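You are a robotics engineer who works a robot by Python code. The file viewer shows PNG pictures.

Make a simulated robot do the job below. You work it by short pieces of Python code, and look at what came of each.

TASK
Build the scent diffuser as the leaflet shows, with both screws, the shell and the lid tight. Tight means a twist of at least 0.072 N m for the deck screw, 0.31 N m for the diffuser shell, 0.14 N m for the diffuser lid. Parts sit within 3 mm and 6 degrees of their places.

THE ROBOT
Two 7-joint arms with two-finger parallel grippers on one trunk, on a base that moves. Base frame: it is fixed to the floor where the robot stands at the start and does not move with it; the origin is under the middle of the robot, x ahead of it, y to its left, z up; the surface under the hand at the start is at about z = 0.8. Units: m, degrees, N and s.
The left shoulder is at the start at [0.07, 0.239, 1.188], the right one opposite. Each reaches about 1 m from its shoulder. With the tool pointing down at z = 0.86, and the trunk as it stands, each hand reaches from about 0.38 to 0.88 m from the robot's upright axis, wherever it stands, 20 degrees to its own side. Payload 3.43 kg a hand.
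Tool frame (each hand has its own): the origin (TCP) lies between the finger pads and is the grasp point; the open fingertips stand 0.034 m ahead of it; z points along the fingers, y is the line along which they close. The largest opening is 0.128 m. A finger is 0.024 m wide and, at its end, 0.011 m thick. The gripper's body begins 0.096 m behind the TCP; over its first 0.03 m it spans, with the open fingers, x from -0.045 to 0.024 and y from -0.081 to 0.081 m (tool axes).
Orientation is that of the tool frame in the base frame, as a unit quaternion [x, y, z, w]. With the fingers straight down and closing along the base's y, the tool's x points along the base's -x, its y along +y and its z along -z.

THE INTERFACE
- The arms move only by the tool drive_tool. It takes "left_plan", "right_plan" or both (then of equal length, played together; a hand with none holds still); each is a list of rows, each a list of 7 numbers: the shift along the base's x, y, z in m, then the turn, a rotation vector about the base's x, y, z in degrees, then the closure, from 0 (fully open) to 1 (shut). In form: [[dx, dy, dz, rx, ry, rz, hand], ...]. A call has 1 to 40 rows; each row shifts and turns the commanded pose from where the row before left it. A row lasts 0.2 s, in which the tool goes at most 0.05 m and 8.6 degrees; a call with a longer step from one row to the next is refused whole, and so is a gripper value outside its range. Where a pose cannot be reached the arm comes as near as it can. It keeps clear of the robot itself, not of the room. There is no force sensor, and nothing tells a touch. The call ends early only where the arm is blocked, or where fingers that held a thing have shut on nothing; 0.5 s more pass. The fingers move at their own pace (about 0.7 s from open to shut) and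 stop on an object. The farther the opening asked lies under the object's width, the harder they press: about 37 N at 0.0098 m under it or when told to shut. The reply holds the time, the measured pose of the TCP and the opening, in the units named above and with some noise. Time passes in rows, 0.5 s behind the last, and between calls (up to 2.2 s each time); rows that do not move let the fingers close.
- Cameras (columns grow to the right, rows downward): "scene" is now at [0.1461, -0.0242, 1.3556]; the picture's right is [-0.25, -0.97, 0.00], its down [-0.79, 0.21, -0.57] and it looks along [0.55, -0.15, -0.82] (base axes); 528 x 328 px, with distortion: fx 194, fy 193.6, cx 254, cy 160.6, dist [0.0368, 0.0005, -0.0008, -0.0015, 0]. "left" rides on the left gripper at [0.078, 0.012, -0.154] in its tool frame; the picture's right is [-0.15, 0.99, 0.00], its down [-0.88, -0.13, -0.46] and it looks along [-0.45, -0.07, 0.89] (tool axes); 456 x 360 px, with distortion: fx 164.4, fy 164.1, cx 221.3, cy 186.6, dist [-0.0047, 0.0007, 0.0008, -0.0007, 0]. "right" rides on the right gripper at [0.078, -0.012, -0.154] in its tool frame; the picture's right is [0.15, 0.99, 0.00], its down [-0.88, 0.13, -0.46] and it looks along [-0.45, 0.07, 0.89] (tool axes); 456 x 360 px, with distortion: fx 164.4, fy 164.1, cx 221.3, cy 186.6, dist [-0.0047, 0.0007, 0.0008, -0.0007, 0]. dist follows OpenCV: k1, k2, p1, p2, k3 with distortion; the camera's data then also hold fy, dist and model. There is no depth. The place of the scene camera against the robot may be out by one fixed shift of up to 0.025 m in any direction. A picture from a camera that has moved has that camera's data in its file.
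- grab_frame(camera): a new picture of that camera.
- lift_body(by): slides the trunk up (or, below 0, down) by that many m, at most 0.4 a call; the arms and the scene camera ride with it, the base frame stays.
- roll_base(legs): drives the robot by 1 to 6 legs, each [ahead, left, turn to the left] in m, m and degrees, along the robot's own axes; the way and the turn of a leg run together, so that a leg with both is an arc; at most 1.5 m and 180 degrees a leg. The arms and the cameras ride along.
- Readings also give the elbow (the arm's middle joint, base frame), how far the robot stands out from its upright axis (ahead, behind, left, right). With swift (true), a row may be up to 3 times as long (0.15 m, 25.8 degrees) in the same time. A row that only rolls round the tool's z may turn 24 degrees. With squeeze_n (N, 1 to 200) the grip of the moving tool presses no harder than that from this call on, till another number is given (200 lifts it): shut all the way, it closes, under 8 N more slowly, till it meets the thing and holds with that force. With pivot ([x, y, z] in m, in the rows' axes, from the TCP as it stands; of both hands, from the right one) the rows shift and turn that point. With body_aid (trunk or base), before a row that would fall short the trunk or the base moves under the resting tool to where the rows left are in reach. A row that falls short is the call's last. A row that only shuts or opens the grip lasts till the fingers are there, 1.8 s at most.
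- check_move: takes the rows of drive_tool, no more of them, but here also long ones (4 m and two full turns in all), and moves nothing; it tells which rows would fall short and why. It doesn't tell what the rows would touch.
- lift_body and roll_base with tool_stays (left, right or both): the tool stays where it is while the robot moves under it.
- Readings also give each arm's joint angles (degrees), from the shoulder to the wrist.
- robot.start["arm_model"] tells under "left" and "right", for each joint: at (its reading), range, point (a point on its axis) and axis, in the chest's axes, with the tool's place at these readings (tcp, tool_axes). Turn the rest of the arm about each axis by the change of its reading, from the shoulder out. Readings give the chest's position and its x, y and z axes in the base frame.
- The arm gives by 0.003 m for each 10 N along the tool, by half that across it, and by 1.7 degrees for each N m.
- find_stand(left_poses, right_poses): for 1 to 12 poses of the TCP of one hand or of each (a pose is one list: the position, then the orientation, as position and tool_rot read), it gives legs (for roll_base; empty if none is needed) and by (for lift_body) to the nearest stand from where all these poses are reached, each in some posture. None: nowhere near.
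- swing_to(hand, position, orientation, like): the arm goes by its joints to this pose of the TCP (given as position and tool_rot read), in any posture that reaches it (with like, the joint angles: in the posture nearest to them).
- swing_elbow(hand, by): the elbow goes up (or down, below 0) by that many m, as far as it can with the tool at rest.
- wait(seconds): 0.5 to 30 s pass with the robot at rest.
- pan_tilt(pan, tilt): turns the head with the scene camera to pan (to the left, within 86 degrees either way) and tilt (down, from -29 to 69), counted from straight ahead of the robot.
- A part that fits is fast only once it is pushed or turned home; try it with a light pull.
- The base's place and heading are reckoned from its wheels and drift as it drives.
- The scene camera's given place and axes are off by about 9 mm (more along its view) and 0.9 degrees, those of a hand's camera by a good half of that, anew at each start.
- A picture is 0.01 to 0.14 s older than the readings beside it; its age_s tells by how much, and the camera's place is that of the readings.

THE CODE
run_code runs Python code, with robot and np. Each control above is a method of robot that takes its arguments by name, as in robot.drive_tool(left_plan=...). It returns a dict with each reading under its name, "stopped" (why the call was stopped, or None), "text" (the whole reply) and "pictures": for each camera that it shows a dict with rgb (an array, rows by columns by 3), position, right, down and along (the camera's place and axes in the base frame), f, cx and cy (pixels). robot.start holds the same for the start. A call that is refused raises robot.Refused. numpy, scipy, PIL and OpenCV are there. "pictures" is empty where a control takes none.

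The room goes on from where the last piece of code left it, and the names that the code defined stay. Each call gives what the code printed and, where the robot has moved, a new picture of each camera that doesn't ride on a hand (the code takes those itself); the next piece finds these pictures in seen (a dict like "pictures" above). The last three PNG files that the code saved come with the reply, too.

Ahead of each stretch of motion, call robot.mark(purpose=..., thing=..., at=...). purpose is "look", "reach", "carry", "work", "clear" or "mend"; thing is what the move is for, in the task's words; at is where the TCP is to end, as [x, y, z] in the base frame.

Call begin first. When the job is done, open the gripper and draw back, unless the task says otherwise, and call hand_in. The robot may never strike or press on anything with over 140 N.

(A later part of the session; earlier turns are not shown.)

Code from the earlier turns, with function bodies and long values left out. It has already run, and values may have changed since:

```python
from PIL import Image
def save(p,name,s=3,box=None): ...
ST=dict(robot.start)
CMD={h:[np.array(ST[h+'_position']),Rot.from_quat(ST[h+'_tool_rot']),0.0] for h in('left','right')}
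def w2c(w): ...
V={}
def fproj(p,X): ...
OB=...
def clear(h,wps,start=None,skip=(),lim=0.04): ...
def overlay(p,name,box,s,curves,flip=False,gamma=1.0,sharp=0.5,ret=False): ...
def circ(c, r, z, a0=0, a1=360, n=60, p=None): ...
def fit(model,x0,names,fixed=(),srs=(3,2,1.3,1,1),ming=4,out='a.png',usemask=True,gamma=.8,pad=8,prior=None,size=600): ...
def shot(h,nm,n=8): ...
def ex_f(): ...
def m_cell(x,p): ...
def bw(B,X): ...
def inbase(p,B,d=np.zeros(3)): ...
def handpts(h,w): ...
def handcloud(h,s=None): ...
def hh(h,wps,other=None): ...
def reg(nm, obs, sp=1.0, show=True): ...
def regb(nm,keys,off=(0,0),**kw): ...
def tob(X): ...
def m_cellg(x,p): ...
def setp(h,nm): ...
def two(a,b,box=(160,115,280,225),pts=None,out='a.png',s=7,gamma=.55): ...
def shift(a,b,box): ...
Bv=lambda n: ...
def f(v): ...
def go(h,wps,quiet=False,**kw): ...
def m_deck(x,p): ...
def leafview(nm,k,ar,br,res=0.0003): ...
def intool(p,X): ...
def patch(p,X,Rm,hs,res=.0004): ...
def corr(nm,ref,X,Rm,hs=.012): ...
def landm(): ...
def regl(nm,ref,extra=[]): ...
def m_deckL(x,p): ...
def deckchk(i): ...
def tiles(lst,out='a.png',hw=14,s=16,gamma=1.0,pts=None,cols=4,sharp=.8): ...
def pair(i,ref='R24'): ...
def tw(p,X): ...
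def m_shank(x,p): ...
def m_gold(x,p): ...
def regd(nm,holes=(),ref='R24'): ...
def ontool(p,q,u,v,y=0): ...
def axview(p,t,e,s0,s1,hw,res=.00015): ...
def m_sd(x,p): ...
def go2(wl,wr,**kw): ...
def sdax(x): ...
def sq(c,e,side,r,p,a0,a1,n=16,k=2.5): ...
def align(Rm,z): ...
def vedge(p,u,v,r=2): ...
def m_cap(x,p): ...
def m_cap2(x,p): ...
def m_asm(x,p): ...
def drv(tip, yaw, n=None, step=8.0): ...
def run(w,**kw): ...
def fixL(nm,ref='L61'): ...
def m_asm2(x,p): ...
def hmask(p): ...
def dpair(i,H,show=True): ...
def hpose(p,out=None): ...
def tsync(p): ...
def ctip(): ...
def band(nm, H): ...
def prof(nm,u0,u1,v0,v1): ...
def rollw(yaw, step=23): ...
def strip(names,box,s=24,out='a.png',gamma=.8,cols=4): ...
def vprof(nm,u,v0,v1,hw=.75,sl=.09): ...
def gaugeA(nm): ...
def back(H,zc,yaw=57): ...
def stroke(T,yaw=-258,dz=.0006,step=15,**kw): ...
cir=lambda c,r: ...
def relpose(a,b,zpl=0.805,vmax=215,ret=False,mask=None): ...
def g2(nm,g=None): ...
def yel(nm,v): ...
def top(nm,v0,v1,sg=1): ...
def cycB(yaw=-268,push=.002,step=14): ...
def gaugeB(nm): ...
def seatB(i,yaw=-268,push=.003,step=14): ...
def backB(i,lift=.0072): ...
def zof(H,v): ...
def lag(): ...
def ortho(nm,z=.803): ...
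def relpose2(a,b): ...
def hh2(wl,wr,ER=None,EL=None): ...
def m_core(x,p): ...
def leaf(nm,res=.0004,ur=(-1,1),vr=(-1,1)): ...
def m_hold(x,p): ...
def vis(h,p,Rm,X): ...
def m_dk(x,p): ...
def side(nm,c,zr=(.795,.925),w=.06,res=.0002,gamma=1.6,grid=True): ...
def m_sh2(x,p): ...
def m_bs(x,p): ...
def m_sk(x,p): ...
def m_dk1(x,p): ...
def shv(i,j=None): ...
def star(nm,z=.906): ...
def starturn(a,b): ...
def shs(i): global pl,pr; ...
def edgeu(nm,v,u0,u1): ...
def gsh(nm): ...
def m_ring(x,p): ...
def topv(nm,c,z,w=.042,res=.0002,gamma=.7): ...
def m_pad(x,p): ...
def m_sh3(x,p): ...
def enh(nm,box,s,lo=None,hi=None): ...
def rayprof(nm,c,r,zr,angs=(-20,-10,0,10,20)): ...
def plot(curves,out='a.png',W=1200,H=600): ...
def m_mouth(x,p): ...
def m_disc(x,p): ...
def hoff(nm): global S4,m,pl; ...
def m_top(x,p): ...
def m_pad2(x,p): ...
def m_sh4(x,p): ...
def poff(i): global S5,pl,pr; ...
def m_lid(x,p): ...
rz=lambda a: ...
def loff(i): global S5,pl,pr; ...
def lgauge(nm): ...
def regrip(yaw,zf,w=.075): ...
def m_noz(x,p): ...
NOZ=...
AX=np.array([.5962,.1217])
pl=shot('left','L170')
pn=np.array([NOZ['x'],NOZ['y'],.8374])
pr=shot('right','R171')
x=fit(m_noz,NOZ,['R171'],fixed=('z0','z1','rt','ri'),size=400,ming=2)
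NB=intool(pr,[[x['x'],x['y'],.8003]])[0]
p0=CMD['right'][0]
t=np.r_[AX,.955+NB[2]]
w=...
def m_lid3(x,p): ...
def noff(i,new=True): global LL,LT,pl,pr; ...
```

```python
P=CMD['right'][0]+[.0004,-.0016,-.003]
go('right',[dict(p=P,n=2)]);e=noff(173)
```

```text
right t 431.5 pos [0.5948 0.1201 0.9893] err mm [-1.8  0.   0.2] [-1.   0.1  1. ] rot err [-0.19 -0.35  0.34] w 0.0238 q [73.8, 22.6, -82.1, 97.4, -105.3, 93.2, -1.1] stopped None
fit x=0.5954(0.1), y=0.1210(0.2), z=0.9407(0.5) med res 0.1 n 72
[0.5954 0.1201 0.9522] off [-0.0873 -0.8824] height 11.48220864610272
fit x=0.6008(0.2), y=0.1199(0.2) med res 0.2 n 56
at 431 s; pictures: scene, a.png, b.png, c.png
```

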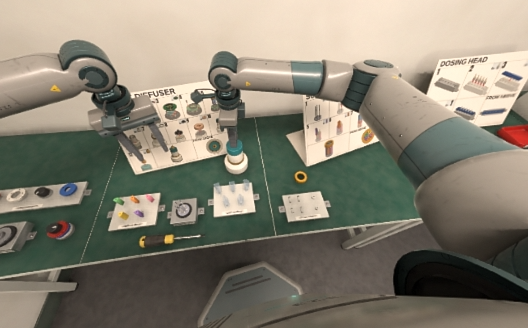

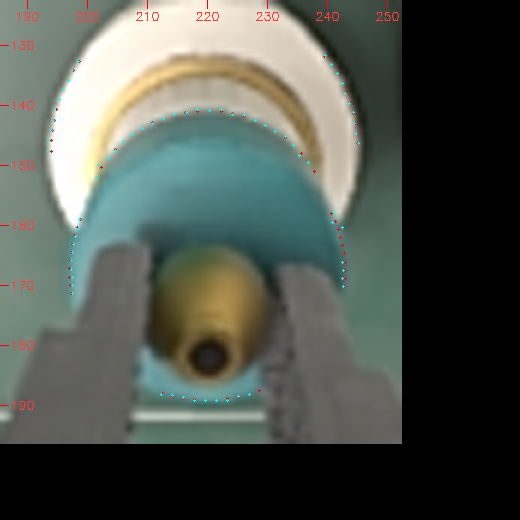

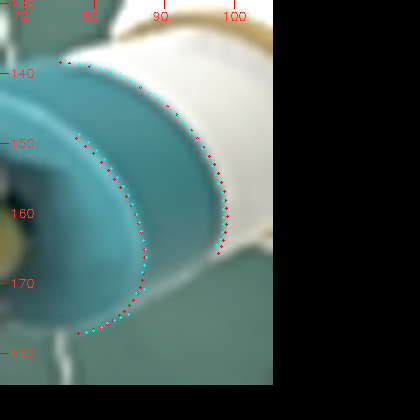

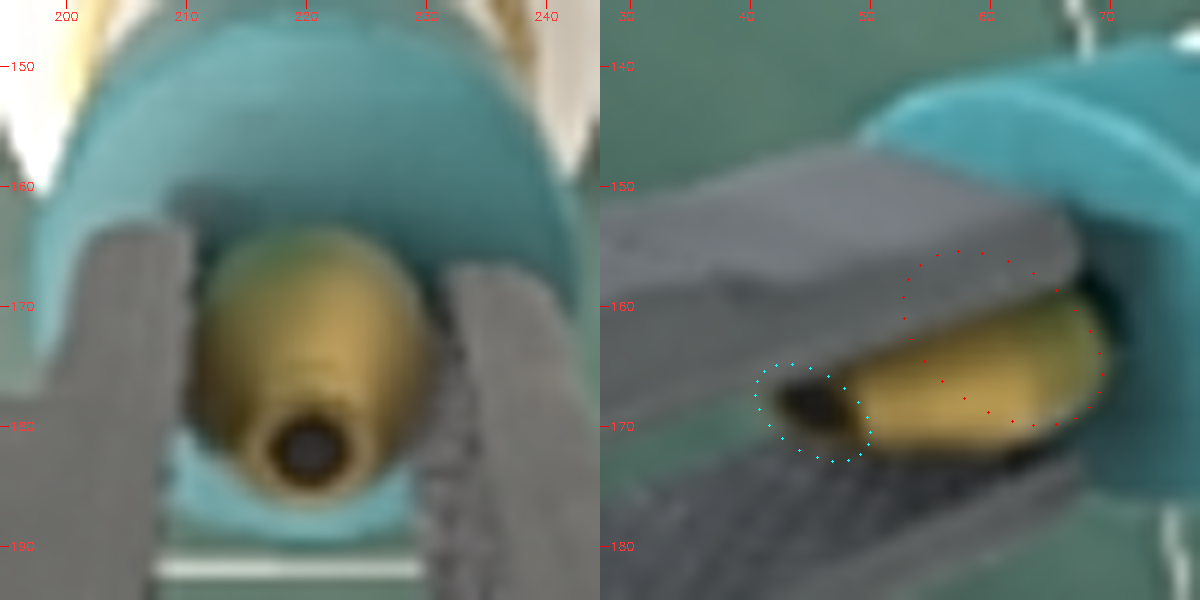

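```python
P=CMD['right'][0]+[.0001,.0006,0]
go('right',[dict(p=P-[0,0,.0007],n=1),dict(p=P-[0,0,.0065],n=2)]);e=noff(174)
```

```text
right t 432.5 pos [0.596  0.1207 0.9818] err mm [-0.7  0.  -0.8] [-1.1  0.9 -0.2] rot err [-0.16 -0.39  0.36] w 0.0238 q [73.2, 22.5, -82.4, 97.2, -105.9, 92.7, -1.3] stopped None
fit x=0.5964(0.1), y=0.1211(0.2), z=0.9413(0.5) med res 0.1 n 70
[0.5965 0.1207 0.9447] off [ 0.1132 -0.4507] height 3.3854874401419988
fit x=0.5985(0.2), y=0.1197(0.2) med res 0.27 n 57
at 433 s; pictures: scene, a.png, b.png, c.png
```

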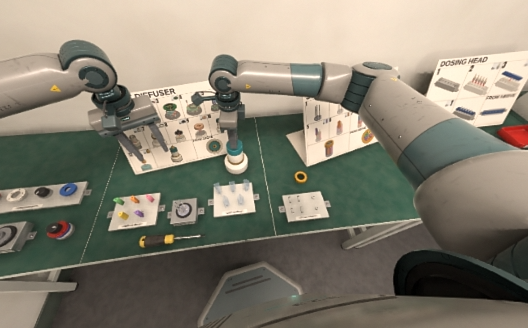

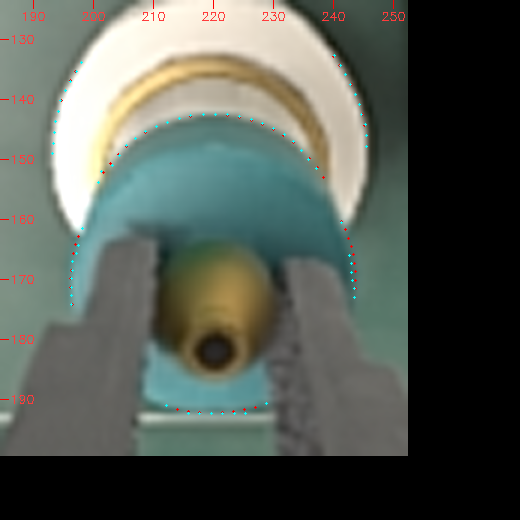

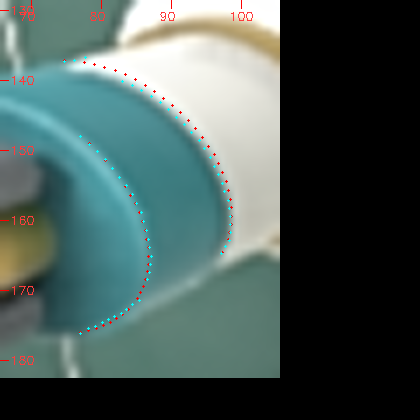

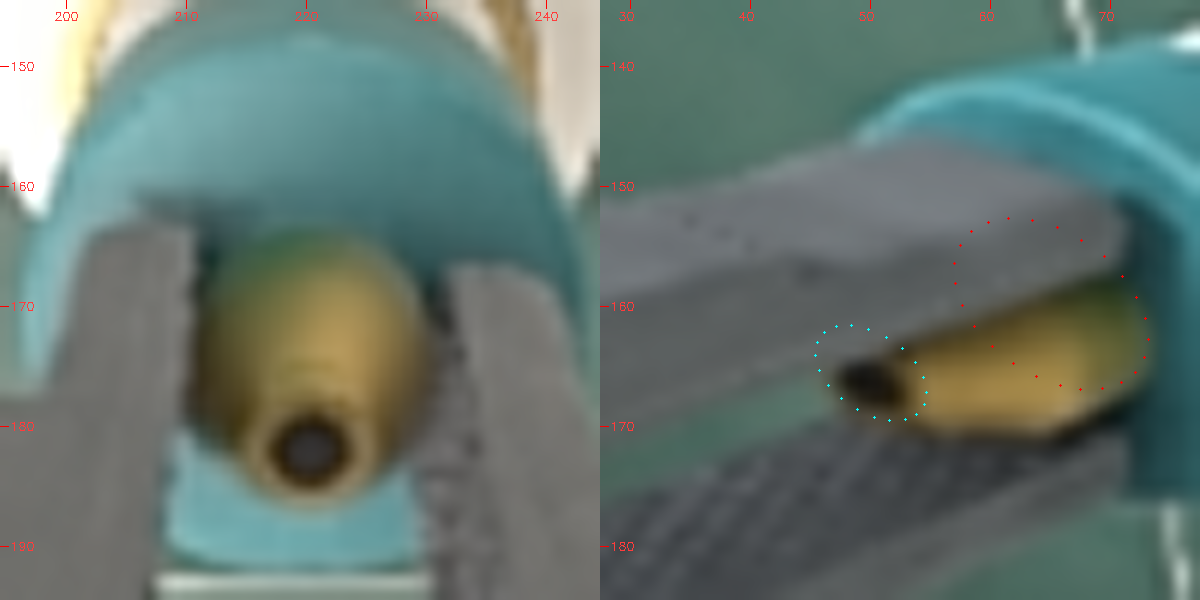

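```python
robot.mark(purpose='work',thing='nozzle',at=[*map(float,AX),.9785])
P=CMD['right'][0]+[0,.0002,0]
go('right',[dict(p=[*P[:2],.9708],n=3)]);e=noff(175);print(shift('R174','R175',(212,174,229,189)))
zh=.5*(pr['tcp'][2]+ST['right_position'][2]);print(zh)
assert zh<.9800
go('right',[dict(p=[*P[:2],zh+.0033],n=3)]);e=noff(176)
print('lid in R',shift('R175','R176',(200,130,241,150)),'finger in L',shift('L175','L176',(30,145,72,175)),'unit in L',shift('L175','L176',(85,122,138,172)),'bg',shift('L175','L176',(100,40,300,110)))
strip(['L175','L176'],(35,115,145,190),s=7,gamma=.9,out='b.png')
```

```text
right t 433.5 pos [0.5966 0.1198 0.9793] err mm [-0.1 -1.1  8.5] [-0.3 -0.4  9. ] rot err [-0.19 -0.76  0.42] w 0.0238 q [72.9, 22.4, -82.6, 96.6, -106.3, 92.3, -1.7] stopped None
fit x=0.5970(0.1), y=0.1200(0.2), z=0.9417(0.5) med res 0.1 n 67
[0.5974 0.1198 0.9423] off [ 0.39  -0.181] height 0.5299138878566145
fit x=0.5989(0.3), y=0.1206(0.2) med res 0.25 n 51
(array([-0.09, -0.02]), 0.997)
0.9795683436666709
right t 434.7 pos [0.595  0.1218 0.9803] err mm [-1.7  0.9 -2.6] [-1.8 -0.6 -1.4] rot err [-0.17 -0.31  0.37] w 0.0238 q [73.2, 22.5, -82.5, 97.2, -105.9, 92.7, -1.2] stopped None
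fit x=0.5968(0.3), y=0.1210(0.4), z=0.9421(0.8) med res 0.2 n 30
[0.5955 0.1217 0.9432] off [-1.2885  0.7932] height 1.0932837382329197
fit x=0.5975(0.3), y=0.1185(0.2) med res 0.35 n 60
lid in R (array([0.12, 0.  ]), 0.998) finger in L (array([-1.49, -1.15]), 0.986) unit in L (array([-0.76, -0.98]), 0.99) bg (array([ 0.03, -0.5 ]), 0.998)
at 435 s; pictures: scene, a.png, c.png, b.png
```

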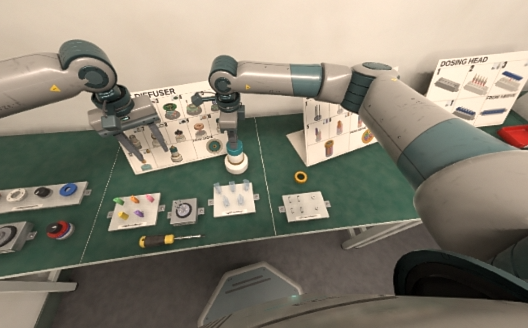

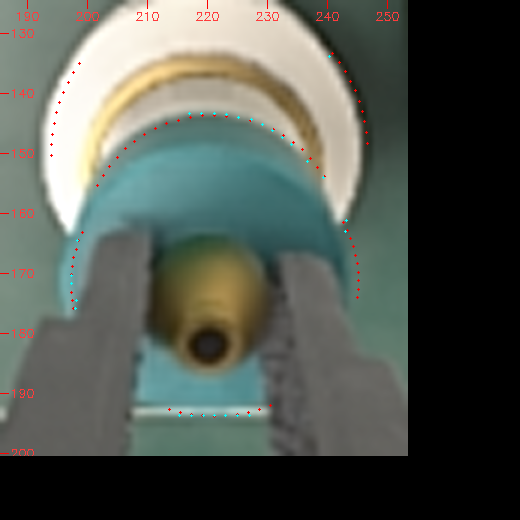

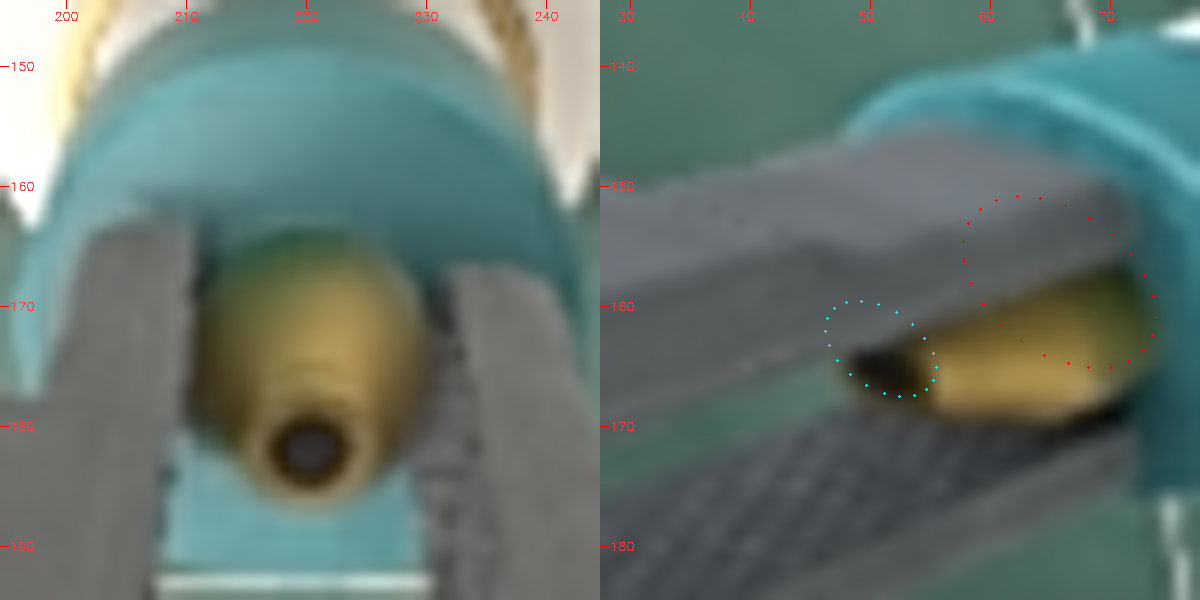

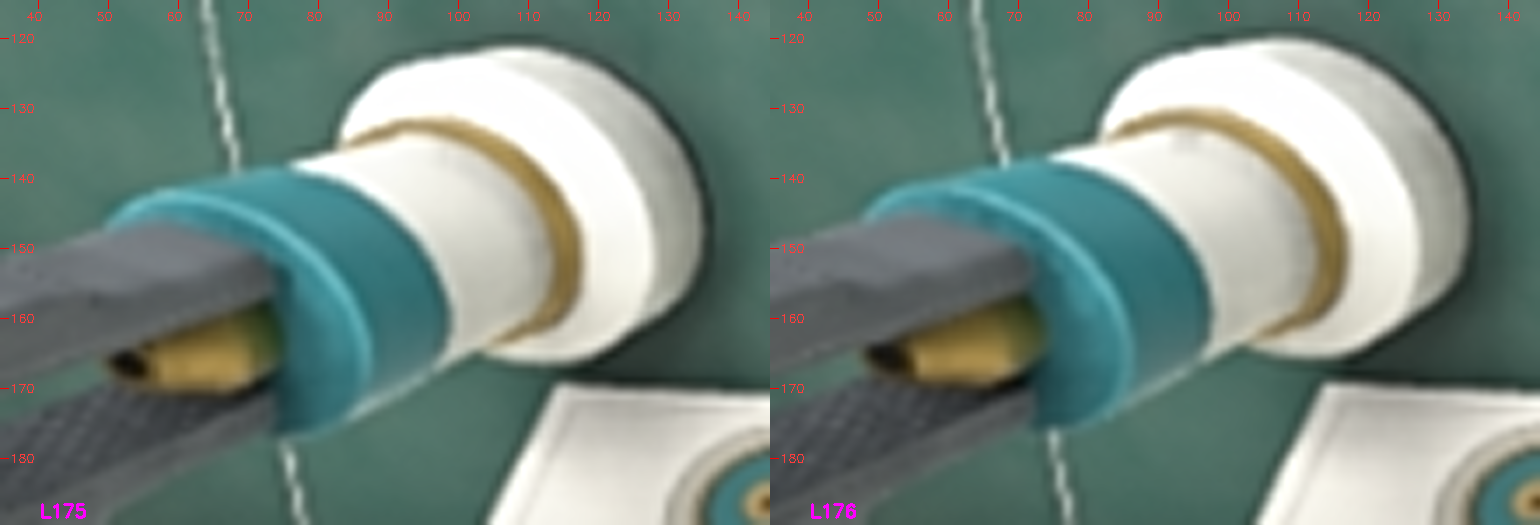

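```python
robot.mark(purpose='clear',thing='nozzle',at=[.52,0.,1.06])
w=[dict(p=[*P[:2],.978],n=2),dict(n=1),dict(c=w2c(.05),n=1),dict(p=[*P[:2],1.015],c=w2c(.06),n=2),dict(p=[P[0]-.012,P[1]-.02,1.035],c=w2c(.07),n=1),dict(p=[.52,0.,1.06],c=w2c(.09),n=4)]
clear('right',w);go('right',w)
pr=shot('right','R177');pl=shot('left','L177',16);ps=shot('scene','S177',12)
s=fit(lambda x,p:[circ((x['x'],x['y']),.0472,.8075+.033,-110,-60,14,p),circ((x['x'],x['y']),.0472,.8075+.033,60,100,14,p),circ((x['x'],x['y']),.0472,.8075,-60,60,24,p)],dict(x=.599,y=.1195),['L177'],out=None,srs=(2,1.5,1,1));c=np.array([s['x'],s['y']])
overlay(pl,'a.png',(35,110,145,190),10,[fproj(pl,np.vstack([cir(np.r_[c,z],r)[::6] for z,r in((.9415,.03),(.9415,.012),(.968,.0062),(.8555,.0345))]))])
save(pr,'b.png',2)
Image.fromarray(np.vstack([overlay(V[n],None,(60,100,480,270),3,[],ret=True) for n in('S2','S177')])).save('c.png')
```

```text
right 11 rows; near: {'neck': (0.026, 'finger', 1), 'top': (-0.008, 'finger', 1)}
right t 437.9 pos [ 0.5181 -0.0018  1.0616] err mm [-1.9 -1.8  1.6] [-1.5 -0.6  1.3] rot err [-0.28 -0.32  0.5 ] w 0.0895 q [77.2, 41.7, -78.0, 120.0, -97.3, 97.7, 2.3] stopped None
fit x=0.5968(0.1), y=0.1217(0.2) med res 0.1 n 51
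at 438 s; pictures: scene, a.png, b.png, c.png
```

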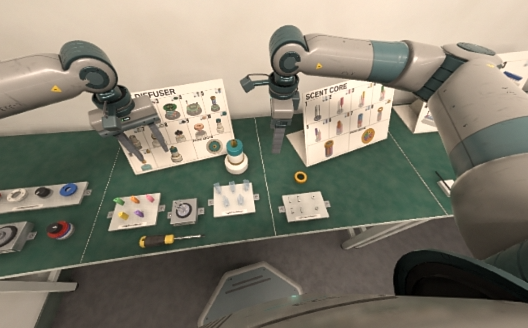

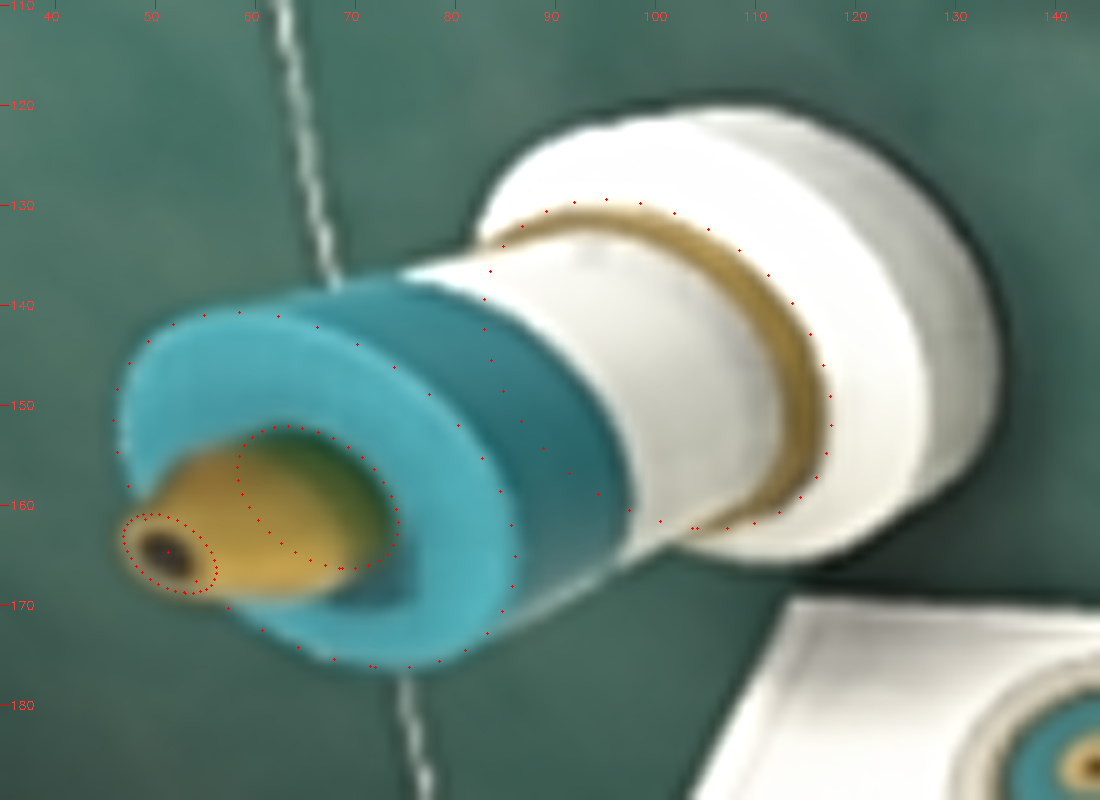

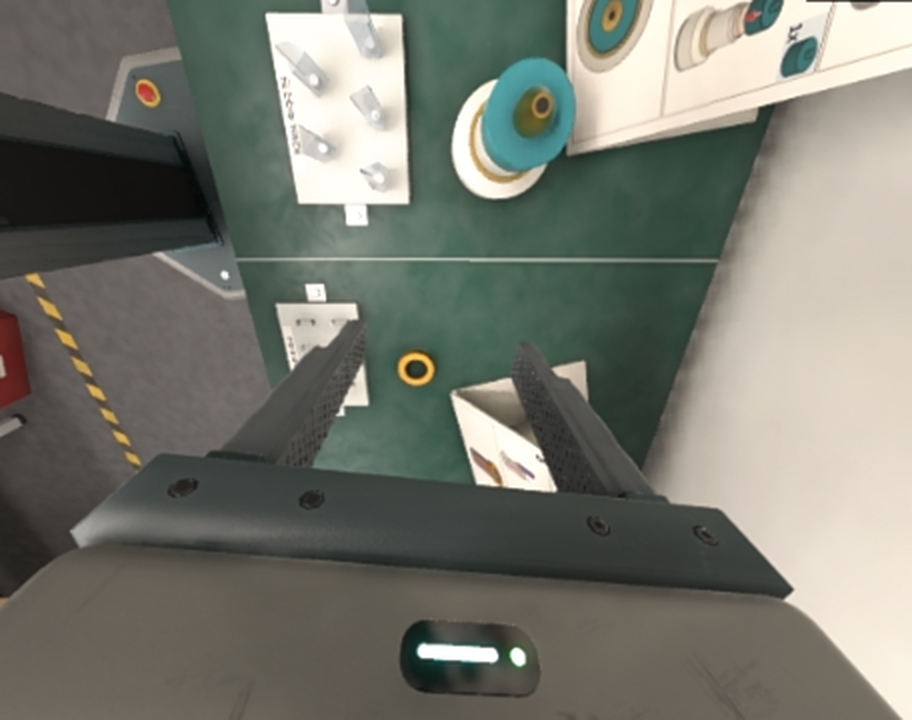

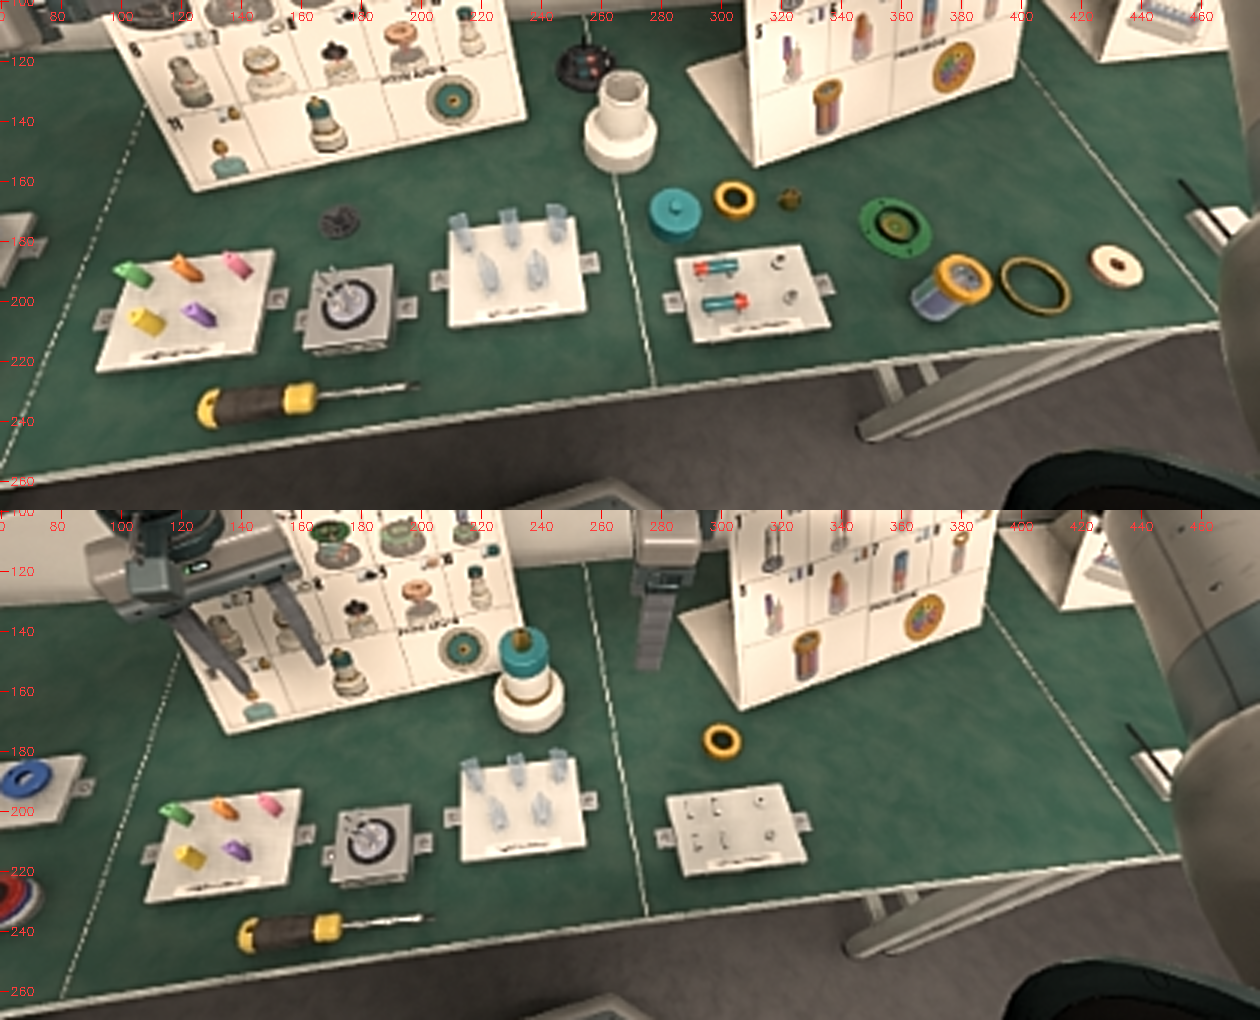

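Request:
hand_in()

```text
Handed in.
```

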